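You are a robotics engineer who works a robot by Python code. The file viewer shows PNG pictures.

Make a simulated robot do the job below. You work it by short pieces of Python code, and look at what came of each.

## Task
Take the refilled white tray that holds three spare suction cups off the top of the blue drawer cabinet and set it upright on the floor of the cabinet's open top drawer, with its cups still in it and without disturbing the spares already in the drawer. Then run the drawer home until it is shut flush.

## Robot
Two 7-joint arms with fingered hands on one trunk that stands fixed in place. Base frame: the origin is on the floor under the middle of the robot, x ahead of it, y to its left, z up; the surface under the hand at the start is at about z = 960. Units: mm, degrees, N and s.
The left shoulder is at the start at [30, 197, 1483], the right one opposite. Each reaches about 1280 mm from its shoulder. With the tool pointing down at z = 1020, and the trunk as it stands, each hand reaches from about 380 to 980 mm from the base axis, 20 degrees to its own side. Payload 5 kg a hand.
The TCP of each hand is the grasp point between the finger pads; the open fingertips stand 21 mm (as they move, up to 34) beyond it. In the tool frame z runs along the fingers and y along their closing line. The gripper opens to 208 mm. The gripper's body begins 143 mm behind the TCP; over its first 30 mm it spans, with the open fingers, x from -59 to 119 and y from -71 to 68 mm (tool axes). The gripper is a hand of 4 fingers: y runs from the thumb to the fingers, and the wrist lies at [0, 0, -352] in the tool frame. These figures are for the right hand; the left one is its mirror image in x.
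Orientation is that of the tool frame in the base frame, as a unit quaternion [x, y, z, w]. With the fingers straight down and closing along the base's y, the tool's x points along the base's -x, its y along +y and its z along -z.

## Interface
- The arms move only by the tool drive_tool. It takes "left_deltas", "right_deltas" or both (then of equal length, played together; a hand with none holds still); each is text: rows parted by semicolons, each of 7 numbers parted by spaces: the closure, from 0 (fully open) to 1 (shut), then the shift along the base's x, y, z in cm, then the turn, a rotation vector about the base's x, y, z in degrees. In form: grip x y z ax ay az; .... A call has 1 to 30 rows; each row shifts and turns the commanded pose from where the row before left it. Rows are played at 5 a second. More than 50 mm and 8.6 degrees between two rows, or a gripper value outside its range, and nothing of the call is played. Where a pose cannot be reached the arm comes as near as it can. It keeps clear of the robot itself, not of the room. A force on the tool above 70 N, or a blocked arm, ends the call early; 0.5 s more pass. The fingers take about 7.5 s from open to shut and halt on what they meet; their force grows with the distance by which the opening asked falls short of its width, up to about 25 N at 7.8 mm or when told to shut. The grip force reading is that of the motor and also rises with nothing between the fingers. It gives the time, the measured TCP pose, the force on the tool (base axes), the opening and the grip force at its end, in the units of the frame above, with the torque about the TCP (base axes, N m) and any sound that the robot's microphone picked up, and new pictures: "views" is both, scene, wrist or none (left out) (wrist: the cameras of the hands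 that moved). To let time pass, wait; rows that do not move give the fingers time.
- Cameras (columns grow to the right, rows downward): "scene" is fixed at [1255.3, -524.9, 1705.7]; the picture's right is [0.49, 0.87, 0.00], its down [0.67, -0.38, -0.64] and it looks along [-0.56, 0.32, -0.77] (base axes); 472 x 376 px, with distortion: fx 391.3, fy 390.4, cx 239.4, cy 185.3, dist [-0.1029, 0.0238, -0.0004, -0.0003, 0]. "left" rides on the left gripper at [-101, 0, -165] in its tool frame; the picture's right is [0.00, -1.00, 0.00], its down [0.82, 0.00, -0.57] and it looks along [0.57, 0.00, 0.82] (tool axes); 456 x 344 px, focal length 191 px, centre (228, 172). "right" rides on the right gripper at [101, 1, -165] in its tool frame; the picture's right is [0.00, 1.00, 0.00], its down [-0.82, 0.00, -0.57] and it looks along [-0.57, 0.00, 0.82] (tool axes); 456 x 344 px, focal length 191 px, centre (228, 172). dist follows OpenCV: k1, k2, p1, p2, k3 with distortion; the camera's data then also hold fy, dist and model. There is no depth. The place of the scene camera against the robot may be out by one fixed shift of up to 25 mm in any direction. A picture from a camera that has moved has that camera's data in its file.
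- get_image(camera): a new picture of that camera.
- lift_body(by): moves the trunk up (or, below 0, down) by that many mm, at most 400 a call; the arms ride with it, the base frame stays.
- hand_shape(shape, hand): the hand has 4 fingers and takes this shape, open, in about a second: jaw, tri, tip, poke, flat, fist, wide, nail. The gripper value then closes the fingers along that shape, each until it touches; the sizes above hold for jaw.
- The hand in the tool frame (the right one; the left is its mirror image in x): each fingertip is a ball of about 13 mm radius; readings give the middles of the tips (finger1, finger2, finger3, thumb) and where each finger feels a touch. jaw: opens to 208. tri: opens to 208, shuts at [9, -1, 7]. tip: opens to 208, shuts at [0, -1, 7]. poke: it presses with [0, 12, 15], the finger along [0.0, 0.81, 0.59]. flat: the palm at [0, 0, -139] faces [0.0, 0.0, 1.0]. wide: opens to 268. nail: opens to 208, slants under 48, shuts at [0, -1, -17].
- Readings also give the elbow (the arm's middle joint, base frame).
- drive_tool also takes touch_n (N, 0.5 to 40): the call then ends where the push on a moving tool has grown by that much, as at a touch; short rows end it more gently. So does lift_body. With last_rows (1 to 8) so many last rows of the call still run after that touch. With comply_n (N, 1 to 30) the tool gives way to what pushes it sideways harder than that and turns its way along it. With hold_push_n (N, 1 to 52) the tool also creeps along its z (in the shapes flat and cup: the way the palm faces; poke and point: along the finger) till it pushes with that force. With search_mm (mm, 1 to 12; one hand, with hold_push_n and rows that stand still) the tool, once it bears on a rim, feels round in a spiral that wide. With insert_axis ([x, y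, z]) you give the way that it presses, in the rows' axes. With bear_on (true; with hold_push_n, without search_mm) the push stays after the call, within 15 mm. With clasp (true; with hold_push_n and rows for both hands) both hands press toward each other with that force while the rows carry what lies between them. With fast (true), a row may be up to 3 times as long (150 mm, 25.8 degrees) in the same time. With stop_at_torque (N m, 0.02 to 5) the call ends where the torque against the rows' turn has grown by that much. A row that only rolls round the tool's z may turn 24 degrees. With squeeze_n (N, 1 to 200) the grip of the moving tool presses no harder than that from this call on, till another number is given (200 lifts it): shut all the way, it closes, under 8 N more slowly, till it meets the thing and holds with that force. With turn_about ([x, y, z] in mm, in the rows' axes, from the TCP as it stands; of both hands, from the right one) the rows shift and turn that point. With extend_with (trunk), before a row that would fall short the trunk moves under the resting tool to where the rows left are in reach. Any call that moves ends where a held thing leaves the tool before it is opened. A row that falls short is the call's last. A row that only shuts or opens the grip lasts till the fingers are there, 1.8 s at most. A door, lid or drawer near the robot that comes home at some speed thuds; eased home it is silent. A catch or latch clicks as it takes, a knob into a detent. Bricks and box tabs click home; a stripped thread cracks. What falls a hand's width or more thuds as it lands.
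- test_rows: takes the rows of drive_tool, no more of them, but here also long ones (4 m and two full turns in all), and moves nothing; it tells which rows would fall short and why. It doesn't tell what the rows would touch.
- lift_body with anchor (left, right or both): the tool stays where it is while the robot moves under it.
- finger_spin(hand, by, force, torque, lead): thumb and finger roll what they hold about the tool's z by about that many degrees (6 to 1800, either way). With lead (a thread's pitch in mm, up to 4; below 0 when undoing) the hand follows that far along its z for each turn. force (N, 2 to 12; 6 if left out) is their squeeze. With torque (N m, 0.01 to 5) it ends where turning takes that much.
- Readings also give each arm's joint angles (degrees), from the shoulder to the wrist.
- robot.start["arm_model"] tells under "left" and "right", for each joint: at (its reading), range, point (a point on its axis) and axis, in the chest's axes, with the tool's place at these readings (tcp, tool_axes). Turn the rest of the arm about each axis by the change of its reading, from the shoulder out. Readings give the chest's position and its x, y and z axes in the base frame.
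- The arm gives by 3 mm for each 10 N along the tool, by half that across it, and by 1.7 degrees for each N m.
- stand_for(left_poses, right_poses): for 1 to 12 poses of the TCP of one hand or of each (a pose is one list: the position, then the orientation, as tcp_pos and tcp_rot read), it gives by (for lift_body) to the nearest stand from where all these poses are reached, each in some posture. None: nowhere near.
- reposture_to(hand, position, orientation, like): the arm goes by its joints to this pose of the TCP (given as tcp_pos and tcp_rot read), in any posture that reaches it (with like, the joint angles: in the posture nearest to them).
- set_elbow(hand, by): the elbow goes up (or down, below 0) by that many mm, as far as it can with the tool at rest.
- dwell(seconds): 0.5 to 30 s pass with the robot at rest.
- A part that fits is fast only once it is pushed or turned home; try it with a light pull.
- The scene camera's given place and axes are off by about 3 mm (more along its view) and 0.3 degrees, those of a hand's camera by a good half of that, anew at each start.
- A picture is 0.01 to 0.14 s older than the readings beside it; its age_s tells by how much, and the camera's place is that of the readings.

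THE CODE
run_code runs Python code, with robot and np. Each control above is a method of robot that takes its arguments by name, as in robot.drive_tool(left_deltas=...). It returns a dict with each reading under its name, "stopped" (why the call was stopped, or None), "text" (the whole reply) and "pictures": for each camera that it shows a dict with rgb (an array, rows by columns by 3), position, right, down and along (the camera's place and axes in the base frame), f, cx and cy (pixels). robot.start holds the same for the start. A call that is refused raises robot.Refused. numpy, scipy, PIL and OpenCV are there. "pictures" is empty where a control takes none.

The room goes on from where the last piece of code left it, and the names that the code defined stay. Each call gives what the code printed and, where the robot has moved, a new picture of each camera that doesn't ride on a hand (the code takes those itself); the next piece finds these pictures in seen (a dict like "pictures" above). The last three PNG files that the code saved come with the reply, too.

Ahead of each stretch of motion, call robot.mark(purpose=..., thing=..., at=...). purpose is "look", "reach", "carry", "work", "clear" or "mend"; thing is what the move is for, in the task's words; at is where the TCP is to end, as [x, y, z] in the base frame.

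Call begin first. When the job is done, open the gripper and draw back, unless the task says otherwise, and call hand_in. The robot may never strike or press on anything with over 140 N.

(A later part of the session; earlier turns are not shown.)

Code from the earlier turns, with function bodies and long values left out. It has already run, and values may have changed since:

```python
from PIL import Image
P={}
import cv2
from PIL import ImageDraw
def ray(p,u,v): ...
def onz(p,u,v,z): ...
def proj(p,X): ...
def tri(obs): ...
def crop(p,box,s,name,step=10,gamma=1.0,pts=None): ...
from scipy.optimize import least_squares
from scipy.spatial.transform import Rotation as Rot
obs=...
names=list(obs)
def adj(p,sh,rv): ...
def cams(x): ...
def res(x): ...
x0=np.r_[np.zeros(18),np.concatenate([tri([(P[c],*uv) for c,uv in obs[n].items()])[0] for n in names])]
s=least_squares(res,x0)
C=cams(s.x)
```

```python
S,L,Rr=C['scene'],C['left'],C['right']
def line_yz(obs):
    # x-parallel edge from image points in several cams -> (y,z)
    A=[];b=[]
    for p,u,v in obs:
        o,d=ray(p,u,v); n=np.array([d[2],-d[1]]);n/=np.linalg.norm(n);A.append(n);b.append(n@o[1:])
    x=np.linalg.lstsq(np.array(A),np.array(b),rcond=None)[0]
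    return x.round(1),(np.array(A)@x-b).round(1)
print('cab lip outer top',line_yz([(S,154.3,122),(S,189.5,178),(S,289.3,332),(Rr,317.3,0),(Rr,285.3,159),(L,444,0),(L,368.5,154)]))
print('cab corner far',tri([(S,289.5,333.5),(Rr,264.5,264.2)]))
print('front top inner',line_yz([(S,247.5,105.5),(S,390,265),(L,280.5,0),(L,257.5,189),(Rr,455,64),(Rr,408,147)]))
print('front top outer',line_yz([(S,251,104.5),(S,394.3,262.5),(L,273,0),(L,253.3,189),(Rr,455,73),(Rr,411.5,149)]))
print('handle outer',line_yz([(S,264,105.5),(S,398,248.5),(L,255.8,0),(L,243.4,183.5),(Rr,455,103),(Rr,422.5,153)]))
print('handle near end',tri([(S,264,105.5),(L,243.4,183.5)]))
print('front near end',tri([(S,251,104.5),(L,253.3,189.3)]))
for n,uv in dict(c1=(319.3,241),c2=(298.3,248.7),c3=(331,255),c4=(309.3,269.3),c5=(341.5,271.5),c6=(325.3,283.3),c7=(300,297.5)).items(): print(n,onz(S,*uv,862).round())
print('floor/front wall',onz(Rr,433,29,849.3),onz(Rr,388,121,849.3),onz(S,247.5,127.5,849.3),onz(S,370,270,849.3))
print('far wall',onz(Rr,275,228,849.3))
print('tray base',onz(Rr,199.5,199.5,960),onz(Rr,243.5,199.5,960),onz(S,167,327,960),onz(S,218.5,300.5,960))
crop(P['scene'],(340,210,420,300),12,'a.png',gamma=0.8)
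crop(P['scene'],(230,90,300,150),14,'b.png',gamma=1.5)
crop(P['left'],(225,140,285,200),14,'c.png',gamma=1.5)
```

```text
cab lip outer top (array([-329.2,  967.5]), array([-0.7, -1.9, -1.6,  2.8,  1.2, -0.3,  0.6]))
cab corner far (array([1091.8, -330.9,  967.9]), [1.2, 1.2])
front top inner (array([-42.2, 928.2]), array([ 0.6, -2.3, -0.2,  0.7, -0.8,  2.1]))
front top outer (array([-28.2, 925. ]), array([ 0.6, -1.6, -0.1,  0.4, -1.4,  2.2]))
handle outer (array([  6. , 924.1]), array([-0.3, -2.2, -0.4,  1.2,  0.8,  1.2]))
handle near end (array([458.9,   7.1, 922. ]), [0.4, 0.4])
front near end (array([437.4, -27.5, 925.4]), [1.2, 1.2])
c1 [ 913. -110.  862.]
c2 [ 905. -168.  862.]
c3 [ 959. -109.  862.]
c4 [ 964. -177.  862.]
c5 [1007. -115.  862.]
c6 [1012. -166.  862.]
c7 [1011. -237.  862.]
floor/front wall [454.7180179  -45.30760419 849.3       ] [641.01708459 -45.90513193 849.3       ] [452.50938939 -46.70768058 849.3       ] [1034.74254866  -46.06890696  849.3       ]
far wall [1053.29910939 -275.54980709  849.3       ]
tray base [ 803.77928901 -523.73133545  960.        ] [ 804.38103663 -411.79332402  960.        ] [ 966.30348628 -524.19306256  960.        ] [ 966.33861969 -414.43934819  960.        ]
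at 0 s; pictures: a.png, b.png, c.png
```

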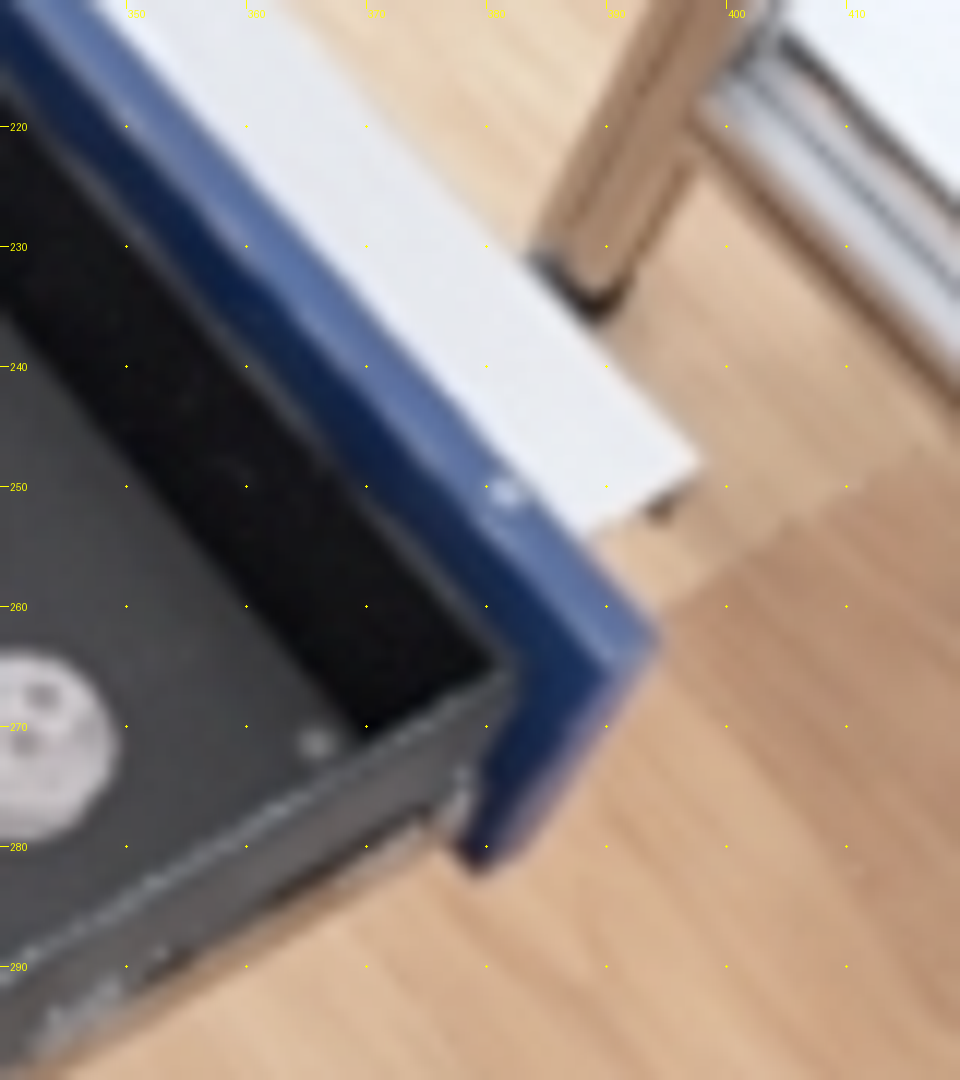

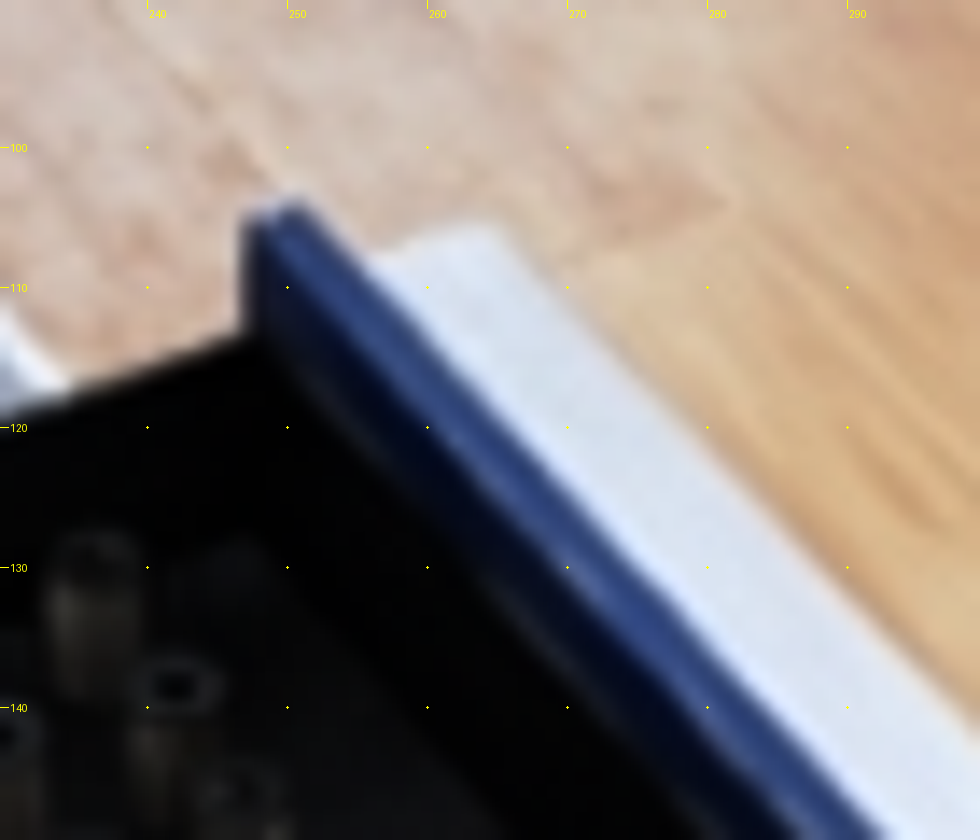

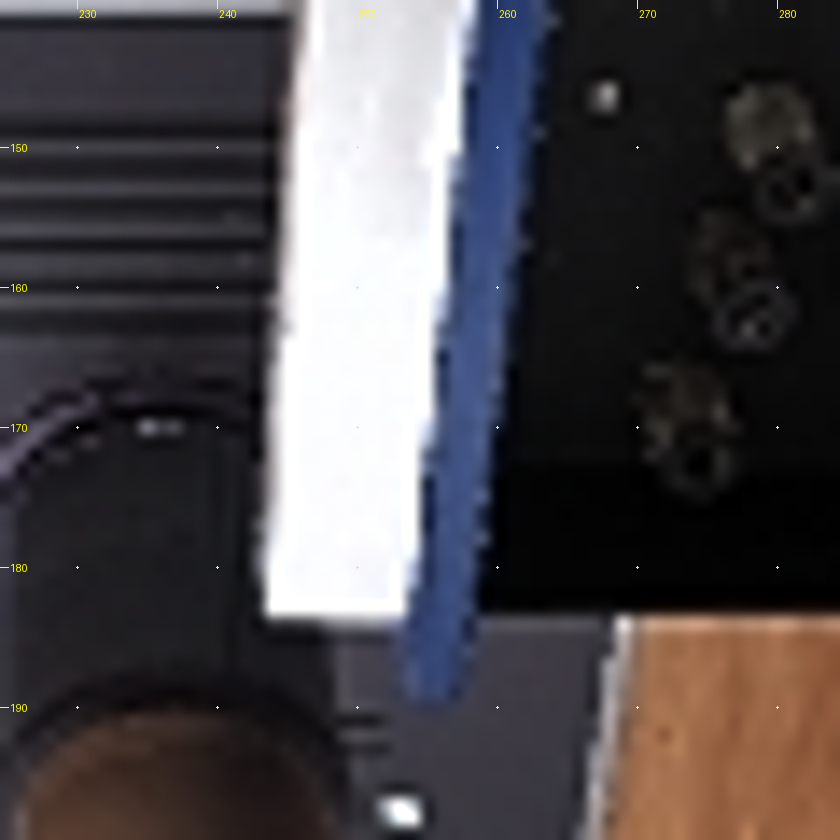

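```python
print('table corner',tri([(S,431,121),(L,64.5,112.5)]))
o,d=ray(S,379,282.3);print('front bottom',o+d*(-43-o[1])/d[1])
o,d=ray(S,390,266);print('front top',o+d*(-43-o[1])/d[1])
print(robot.test_rows(right_deltas="0.3 31.5 -1.9 -9 0 0 0; 0.3 0 0 -7 0 0 0; 0.5 0 0 6 0 0 0; 0.5 -15.2 28 0 0 0 0; 0.5 0 0 -17.5 0 0 0")['text'])
print(robot.test_rows(left_deltas="1 0 0 -33.5 -45 0 0; 1 0 -17 0 0 0 0; 1 0 -18 0 0 0 0")['text'])
print(robot.test_rows(left_deltas="1 -8 0 -33.5 -45 0 0; 1 0 -17 0 0 0 0; 1 0 -18 0 0 0 0")['text'])
```

```text
table corner (array([630.1, 679.3, 709.3]), [2.4, 2.4])
front bottom [1068.19545842  -43.          838.86053703]
front top [1069.65570673  -43.          922.4370215 ]
every row is in reach
right fingertips at the last pose, as now bent (base frame): [[694.0, -72.0, 872.0], [731.0, -72.0, 872.0], [768.0, -72.0, 872.0], [731.0, -307.0, 875.0]]
every row is in reach
left fingertips at the last pose, as now bent (base frame): [[792.0, -211.0, 842.0], [755.0, -211.0, 842.0], [718.0, -211.0, 842.0], [755.0, -377.0, 1011.0]]
every row is in reach
left fingertips at the last pose, as now bent (base frame): [[712.0, -211.0, 842.0], [675.0, -211.0, 842.0], [638.0, -211.0, 842.0], [675.0, -377.0, 1011.0]]
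at 0 s; pictures: scene
```

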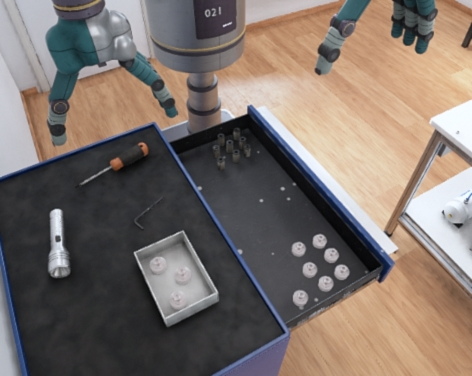

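```python
st=dict(robot.start)
def show(r,h):
    global st
    st.update({k:v for k,v in r.items() if k not in('pictures','text')})
    for l in r['text'].split('\n'):
        o='left' if h=='right' else 'right'
        if h=='both' or not l.startswith(o): print(l)
def bez(pts,n=400):
    pts=np.array(pts,float);t=np.linspace(0,1,n)[:,None]
    from math import comb
    k=len(pts)-1
    return sum(comb(k,i)*(1-t)**(k-i)*t**i*pts[i] for i in range(k+1))
def ease(n):
    t=np.linspace(0,1,n+1);return (1-np.cos(np.pi*t))/2
def sample(curve,n,e=None):
    s=np.r_[0,np.cumsum(np.linalg.norm(np.diff(curve,axis=0),axis=1))]
    e=(ease(n) if e is None else e)*s[-1]
    return np.stack([np.interp(e,s,curve[:,i]) for i in range(3)],1)
def rows(path,g,rot=None):
    n=len(path)-1;d=np.diff(path,axis=0)/10
    g=np.broadcast_to(g,(n,));rot=np.zeros((n,3)) if rot is None else rot
    return '; '.join('%.3f %.3f %.3f %.3f %.3f %.3f %.3f'%(g[i],*d[i],*rot[i]) for i in range(n))
def big(p,name,s=3):
    im=Image.fromarray(p['rgb']); im.resize((im.width*s,im.height*s),Image.LANCZOS).save(name)
p0=np.array(st['right_tcp_pos']);p1=np.array([885,-467.5,1055])
n=14
path=sample(bez([p0,[800,-463,1150],[885,-467.5,1120],p1]),n)
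robot.mark(purpose='reach',thing='white tray',at=[885,-467.5,998])
r=robot.drive_tool(right_deltas=rows(path,np.minimum(0.3,0.026*np.arange(1,n+1))),views='both')
show(r,'right');R1=r['pictures']['right'];big(R1,'a.png');big(r['pictures']['scene'],'b.png')
```

```text
t: 4.2
right_tcp_pos: [880.5, -467.5, 1059.4]
right_tcp_rot: [0.0, 1.0, 0.001, 0.0]
right_ft_force: [0.1, -0.7, -0.4]
right_ft_torque: [0.01, -0.01, 0.0]
right_grip_width: 145.0
right_grip_force: 0.0
right_shape: jaw
right_fingertips: [[37.0, 84.4, 8.3], [0.5, 85.4, 8.0], [-37.4, 85.2, 7.5], [0.4, -87.9, 6.5]]
right_joint angles: [16.2, 67.6, -5.5, 42.7, -15.5, 64.1, -101.9]
right_elbow: [470.8, -368.0, 1571.8]
right joints allow a turn about the tool's z of: [290.0, -80.0]
trunk travel left (down, up): [-335.0, 155.0]
chest position: [6.9, -1.8, 1481.5]
chest axes: [[1.0, 0.0, -0.0049], [0.0, 1.0, 0.0012], [0.0049, -0.0012, 1.0]]
at 4 s; pictures: scene, a.png, b.png
```

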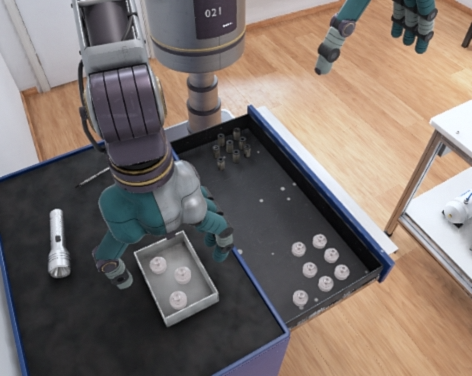

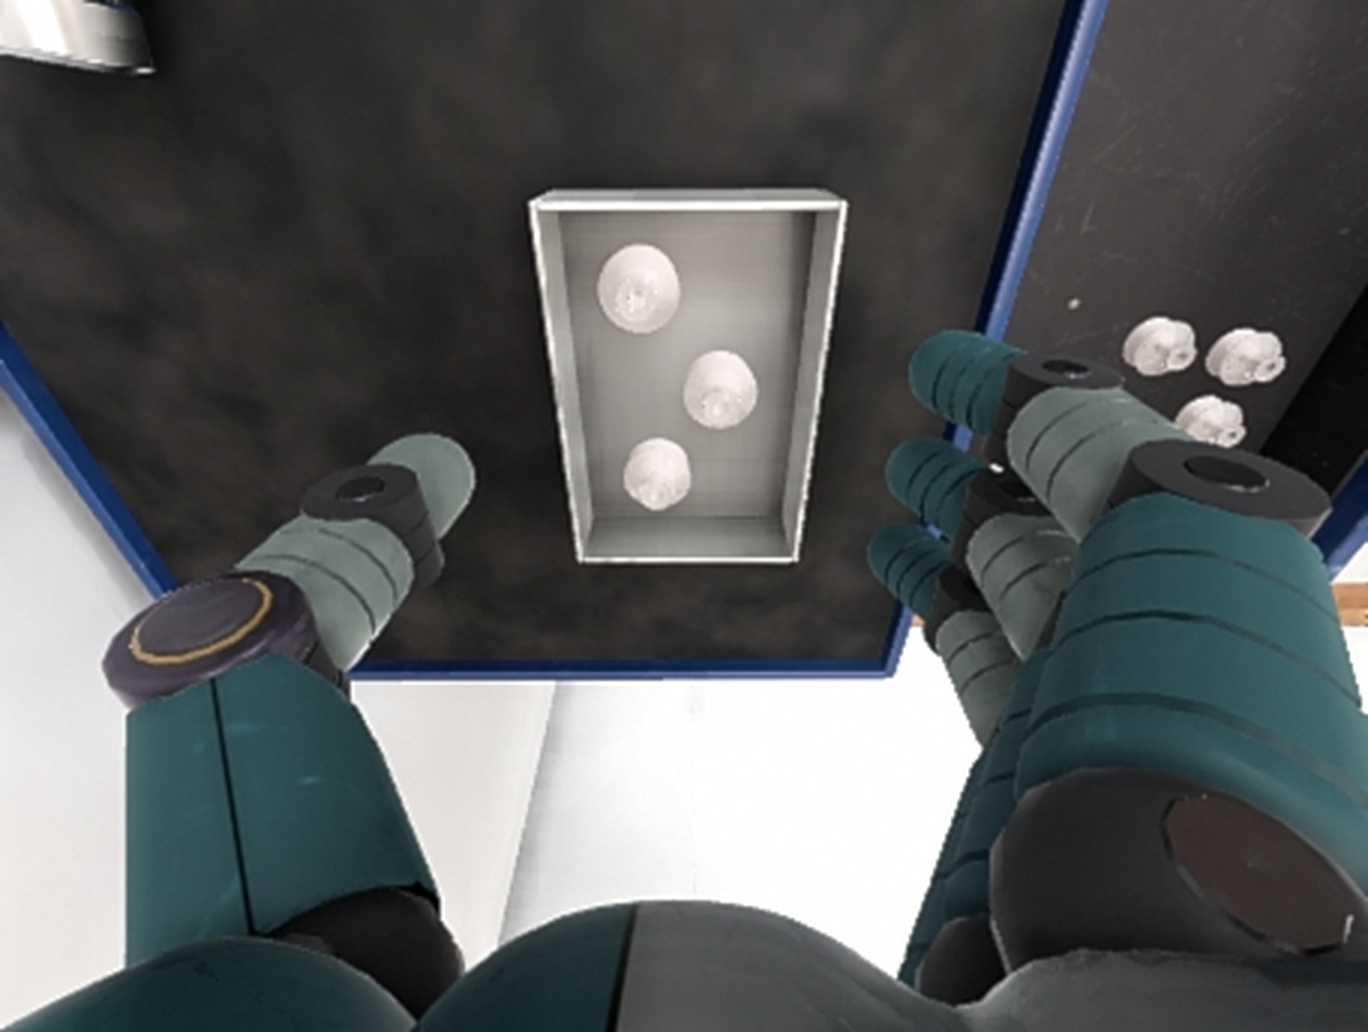

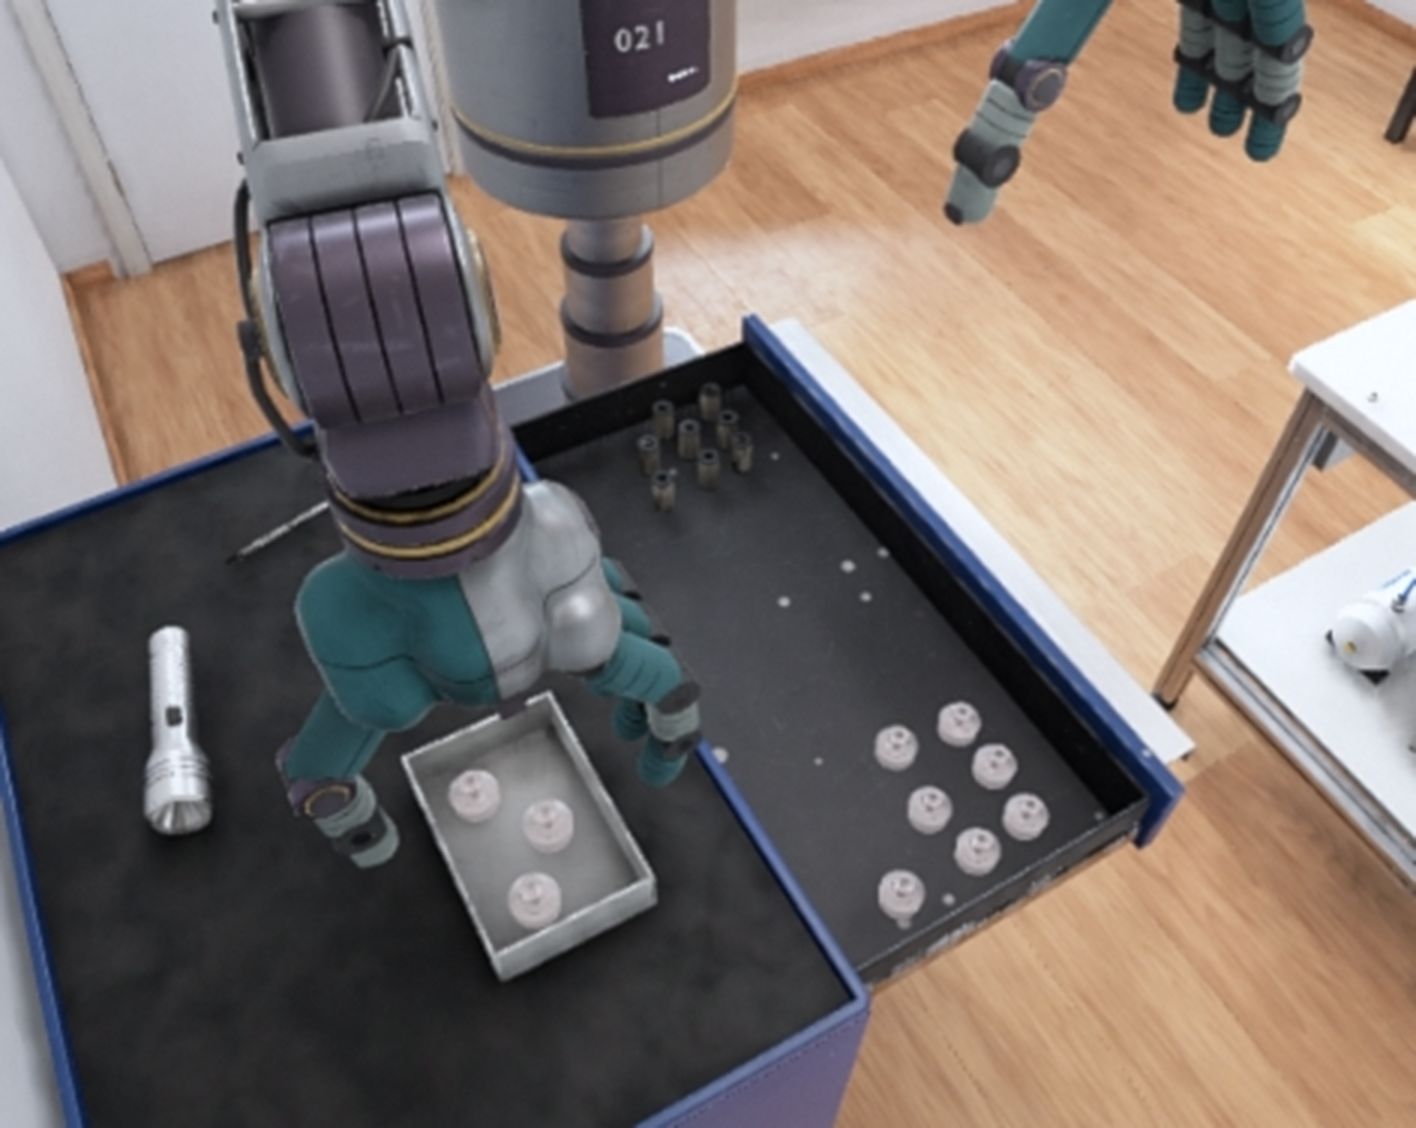

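```python
u=lambda a,b:((a+.5)/3-.5,(b+.5)/3-.5)
for n,a in dict(A=(534,205),B=(844,205),C=(796,559),D=(581,559)).items():
    print(n,onz(R1,*u(*a),997.7).round(1),tri([(R1,*u(*a)),(P['right'],*obs[n]['right'])]),tri([(R1,*u(*a)),(S,*obs[n]['scene'])]))
print(R1['position'])
print(robot.test_rows(right_deltas="0.3 0 0 0 0 0 0")['text'])
print(robot.test_rows(right_deltas="0.3 0.4 0 -7.2 0 0 0")['text'])
```

```text
A [ 804.8 -519.6  997.7] (array([ 804.8, -520.8,  997.9]), [1.3, 1.3]) (array([ 804.7, -521.3,  995.3]), [1.2, 1.2])
B [ 805.4 -411.8  997.7] (array([ 805. , -413.6,  999.1]), [1.4, 1.4]) (array([ 805.5, -412.9,  997.2]), [1.2, 1.2])
C [ 963.3 -411.9  997.7] (array([ 960.5, -413.7, 1000.5]), [1.1, 1.1]) (array([ 964.2, -413.3,  996.4]), [1.6, 1.6])
D [ 962.6 -520.5  997.7] (array([ 962.8, -521.7,  997.8]), [1.3, 1.3]) (array([ 963.6, -521.6,  996.3]), [0.8, 0.8])
[ 780.4 -467.2 1223.1]
every row is in reach
right fingertips at the last pose, as now bent (base frame): [[846.0, -382.0, 1049.0], [883.0, -382.0, 1049.0], [920.0, -382.0, 1049.0], [883.0, -555.0, 1051.0]]
every row is in reach
right fingertips at the last pose, as now bent (base frame): [[850.0, -382.0, 977.0], [887.0, -382.0, 977.0], [924.0, -382.0, 977.0], [887.0, -555.0, 979.0]]
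at 4 s; pictures: scene
```

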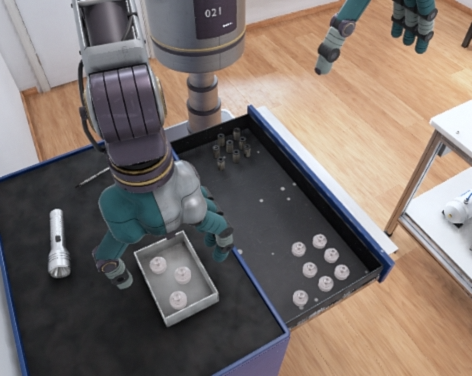

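```python
n=7
path=sample(bez([[0,0,0],[2.5,1.5,-69.5]]),n)
r=robot.drive_tool(right_deltas=rows(path,np.linspace(0.31,0.38,n)),views='wrist')
show(r,'right');big(r['pictures']['right'],'a.png',2)
if r['stopped'] is None and abs(r['right_tcp_pos'][2]-989)<4 and abs(r['right_tcp_pos'][1]+466)<3:
    r=robot.drive_tool(right_deltas="1 0 0 0 0 0 0",squeeze_n=12,views='wrist')
    show(r,'right');R2=r['pictures']['right'];big(R2,'b.png')
```

```text
t: 6.0
right_tcp_pos: [886.1, -464.5, 987.7]
right_tcp_rot: [0.0, 1.0, 0.001, -0.001]
right_ft_force: [-0.2, -0.6, 0.1]
right_ft_torque: [-0.02, 0.02, 0.02]
right_grip_width: 128.4
right_grip_force: 0.1
right_shape: jaw
right_fingertips: [[37.3, 77.4, 7.9], [-0.3, 77.2, 8.5], [-37.6, 76.6, 8.0], [0.4, -79.7, 6.9]]
right_joint angles: [17.8, 75.3, -5.2, 35.5, -15.5, 63.4, -102.5]
right_elbow: [480.6, -362.8, 1505.9]
right joints allow a turn about the tool's z of: [290.0, -70.0]
trunk travel left (down, up): [-335.0, 155.0]
chest position: [7.3, -1.9, 1481.5]
chest axes: [[1.0, 0.0, -0.0052], [0.0, 1.0, 0.0013], [0.0052, -0.0013, 1.0]]
t: 7.8
right_tcp_pos: [885.9, -464.7, 988.1]
right_tcp_rot: [0.0, 1.0, 0.001, -0.001]
right_ft_force: [0.6, -0.1, -0.5]
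right_mean force: [0.07, 0.08, 0.03]
right_ft_torque: [-0.06, 0.04, -0.02]
right_grip_width: 105.1
right_grip_force: 12.0
right_shape: jaw
right_fingertips: [[37.6, 64.2, 8.5], [0.9, 63.4, 8.5], [-36.8, 63.7, 7.9], [0.1, -69.8, 5.8]]
right_touch: [[37.2, 52.7, 7.9], [-0.7, 53.6, 7.3], [-36.4, 53.0, 7.7], [0.3, -56.9, 6.3]]
right_joint angles: [17.8, 75.1, -5.2, 35.9, -15.5, 63.2, -102.5]
right_elbow: [480.4, -362.0, 1507.1]
right joints allow a turn about the tool's z of: [290.0, -70.0]
trunk travel left (down, up): [-335.0, 155.0]
chest position: [7.3, -2.0, 1481.5]
chest axes: [[1.0, 0.0, -0.0052], [0.0, 1.0, 0.0013], [0.0052, -0.0013, 1.0]]
at 8 s; pictures: scene, a.png, b.png
```

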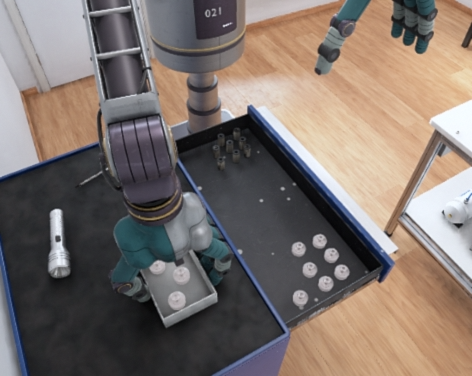

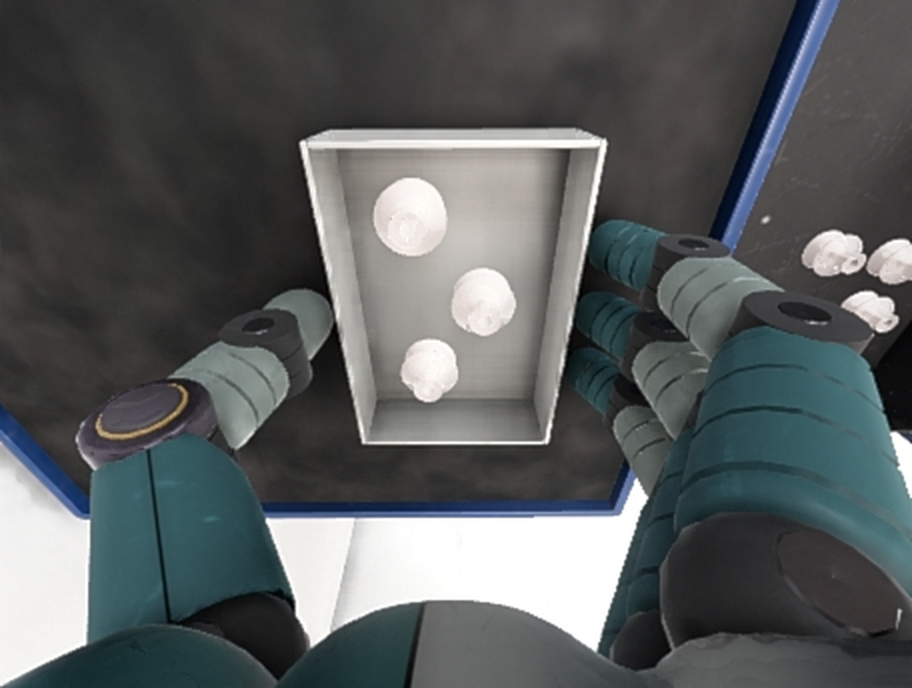

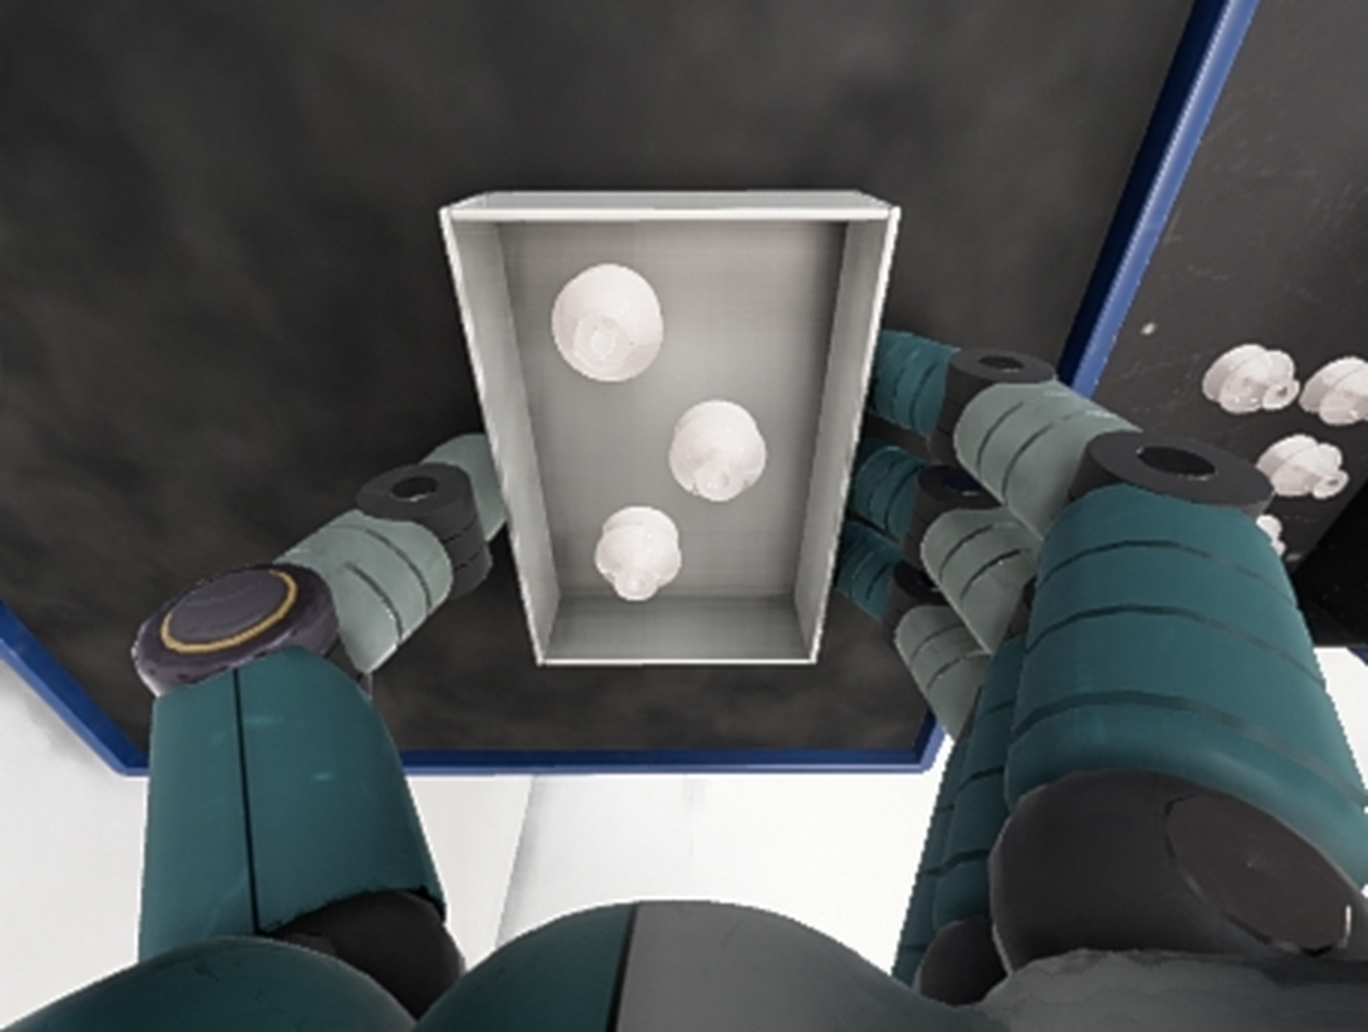

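```python
p0=np.array(st['right_tcp_pos'])
c=np.vstack([bez([p0,p0+[0,0,45],[870,-435,1045],[820,-342,1045]]),bez([[820,-342,1045],[760,-230,1045],[733,-180,1040],[733,-180,950]])])
n=22
path=sample(c,n);print(path.round())
rw=rows(path,1)
t=robot.test_rows(right_deltas=rw)['text'];print(t)
if t.startswith('every row'):
    robot.mark(purpose='carry',thing='white tray',at=[733,-180,877])
    r=robot.drive_tool(right_deltas=rw,views='both')
    show(r,'right');R3=r['pictures']['right'];big(R3,'a.png');big(r['pictures']['scene'],'b.png')
    L3=robot.get_image(camera='left')['pictures']['left'];big(L3,'c.png')
```

```text
[[ 886. -465.  988.]
 [ 886. -465.  990.]
 [ 886. -464.  996.]
 [ 885. -463. 1006.]
 [ 882. -457. 1019.]
 [ 875. -445. 1030.]
 [ 866. -428. 1037.]
 [ 855. -408. 1041.]
 [ 843. -385. 1044.]
 [ 830. -361. 1045.]
 [ 817. -336. 1045.]
 [ 803. -311. 1045.]
 [ 789. -285. 1044.]
 [ 776. -260. 1042.]
 [ 763. -236. 1037.]
 [ 752. -215. 1029.]
 [ 743. -198. 1016.]
 [ 737. -188.  999.]
 [ 735. -183.  982.]
 [ 733. -181.  968.]
 [ 733. -180.  958.]
 [ 733. -180.  952.]
 [ 733. -180.  950.]]
every row is in reach
right fingertips at the last pose, as now bent (base frame): [[696.0, -117.0, 942.0], [733.0, -117.0, 942.0], [770.0, -117.0, 942.0], [733.0, -251.0, 944.0]]
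t: 13.3
right_tcp_pos: [733.5, -181.3, 949.1]
right_tcp_rot: [0.0, 1.0, 0.001, -0.001]
right_ft_force: [0.0, 0.4, -1.6]
right_ft_torque: [-0.01, 0.02, 0.02]
right_grip_width: 105.0
right_grip_force: 11.7
right_shape: jaw
right_fingertips: [[37.4, 62.3, 7.9], [-0.4, 63.4, 7.8], [-37.0, 62.8, 8.4], [0.1, -69.8, 5.8]]
right_touch: [[37.5, 52.6, 8.1], [0.8, 53.2, 7.9], [-37.6, 53.2, 7.8], [1.0, -57.7, 5.8]]
right_joint angles: [-5.1, 62.3, -12.8, 88.6, -17.4, 30.4, -75.8]
right_elbow: [469.1, -232.0, 1667.7]
right joints allow a turn about the tool's z of: [300.0, -120.0]
trunk travel left (down, up): [-335.0, 155.0]
chest position: [7.2, -0.2, 1480.5]
chest axes: [[1.0, 0.0, -0.0049], [0.0, 1.0, 0.0003], [0.0049, -0.0003, 1.0]]
at 13 s; pictures: scene, a.png, b.png, c.png
```

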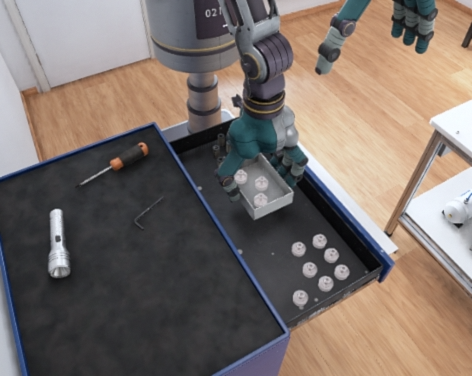

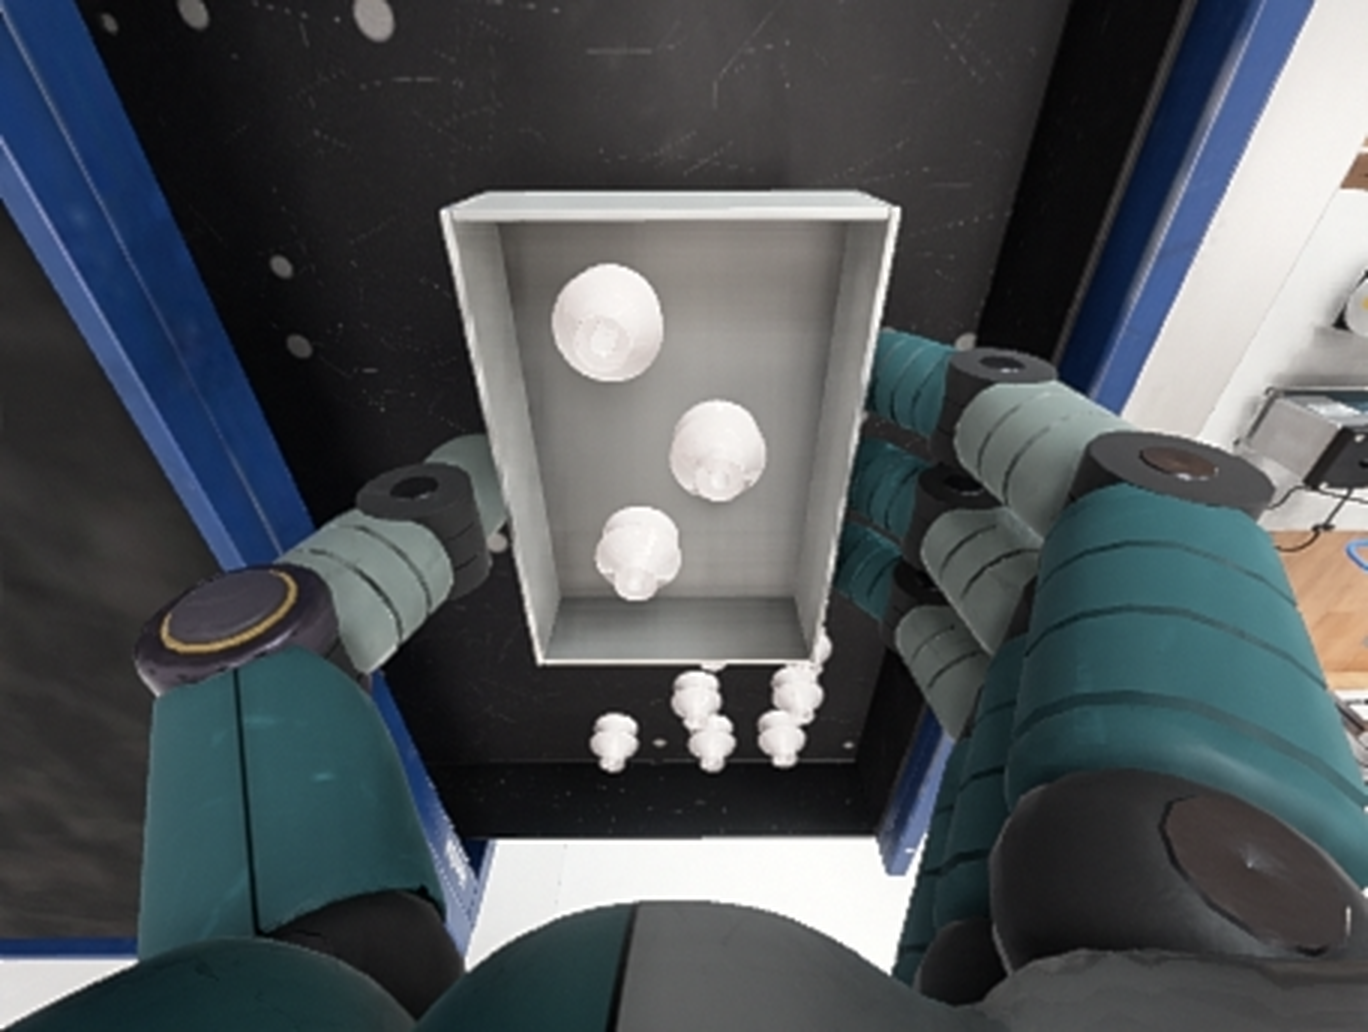

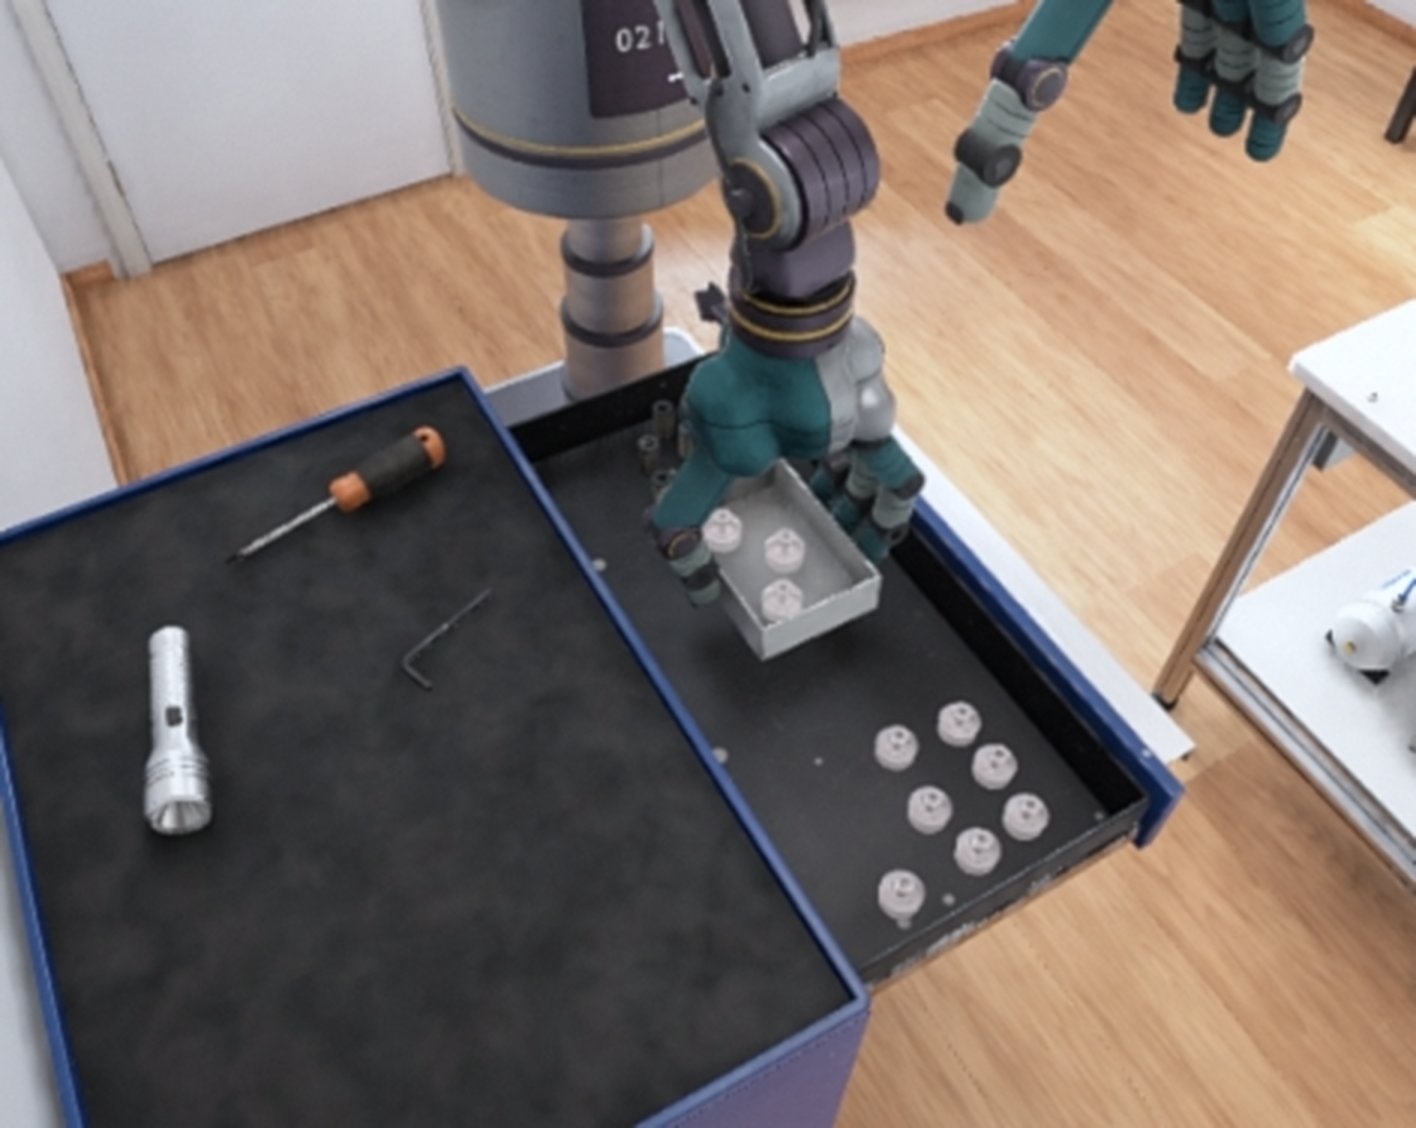

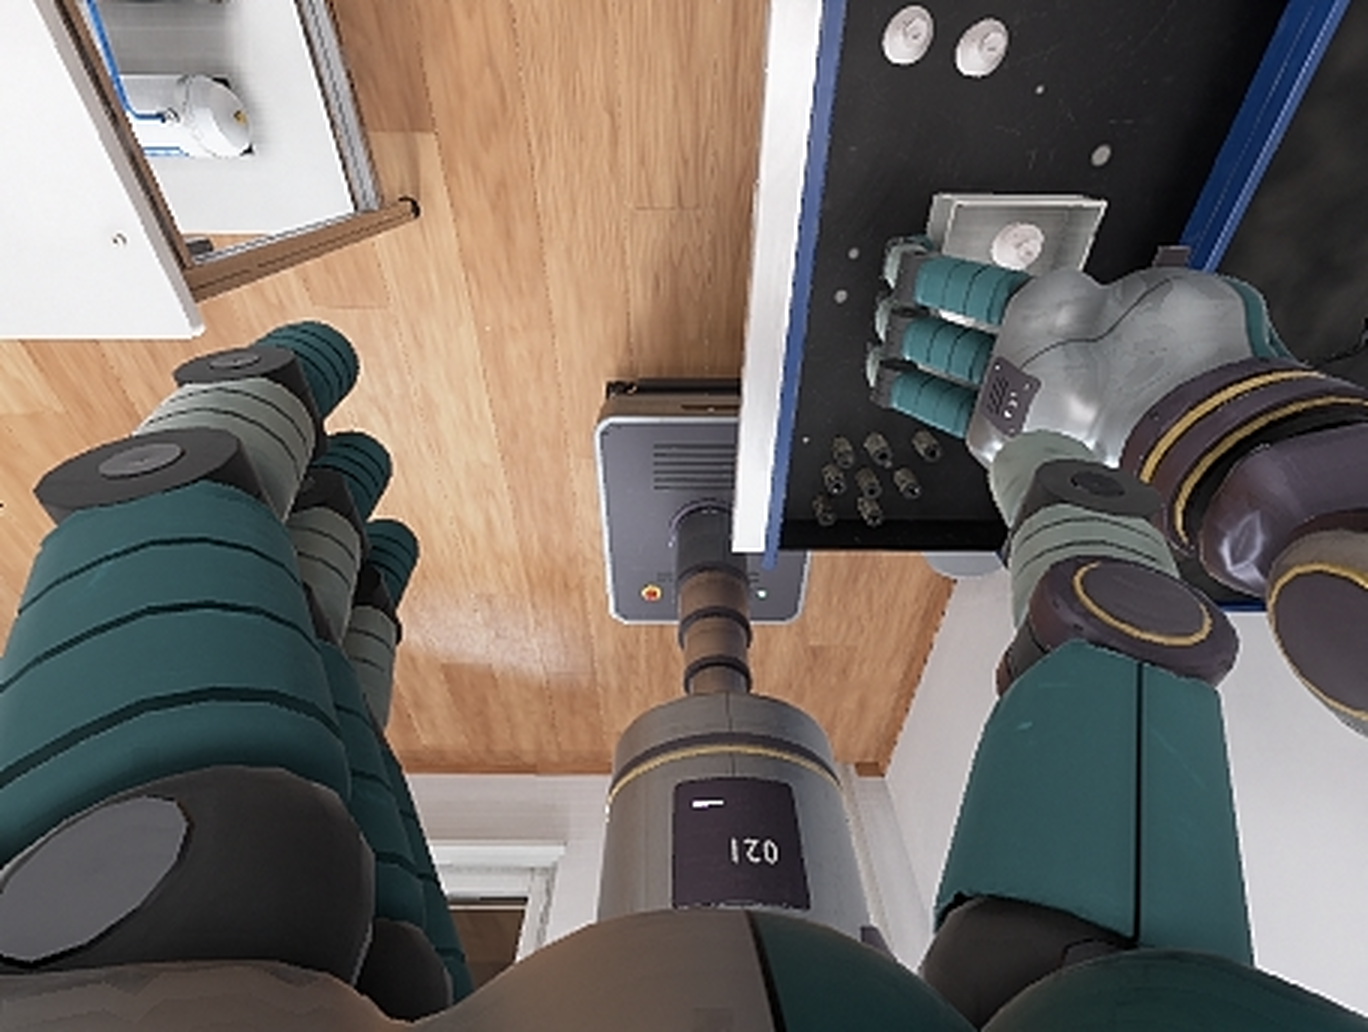

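```python
rw='; '.join(['1 0 0 -0.5 0 0 0']*12+['1 0 0 -0.35 0 0 0']+['1 0 0 -0.2 0 0 0']*8)
r=robot.drive_tool(right_deltas=rw,touch_n=3,views='both')
show(r,'right');R4=r['pictures']['right'];big(R4,'a.png');big(r['pictures']['scene'],'b.png')
```

```text
t: 17.6
right_tcp_pos: [732.1, -180.5, 880.8]
right_tcp_rot: [0.0, 1.0, 0.0, 0.0]
right_ft_force: [-0.7, -0.8, 0.3]
right_ft_torque: [0.01, -0.02, 0.0]
right_grip_width: 104.9
right_grip_force: 12.2
right_shape: jaw
right_fingertips: [[37.4, 62.3, 7.9], [-0.4, 63.4, 7.8], [-37.0, 62.8, 8.4], [0.1, -69.8, 5.8]]
right_touch: [[37.3, 53.3, 8.1], [0.3, 53.1, 8.5], [-36.8, 53.3, 8.4], [-0.4, -57.1, 5.8]]
right_joint angles: [-3.0, 69.1, -12.7, 84.6, -18.2, 27.2, -75.3]
right_elbow: [494.0, -227.8, 1609.6]
right joints allow a turn about the tool's z of: [300.0, -120.0]
trunk travel left (down, up): [-335.0, 155.0]
chest position: [7.2, -0.1, 1480.5]
chest axes: [[1.0, 0.0, -0.005], [0.0, 1.0, 0.0003], [0.005, -0.0003, 1.0]]
stopped in row 19 (right hand): the force on the tool changed by as much as was asked; the commanded pose now lies on the row's line, as far along as the tool got
at 18 s; pictures: scene, a.png, b.png
```

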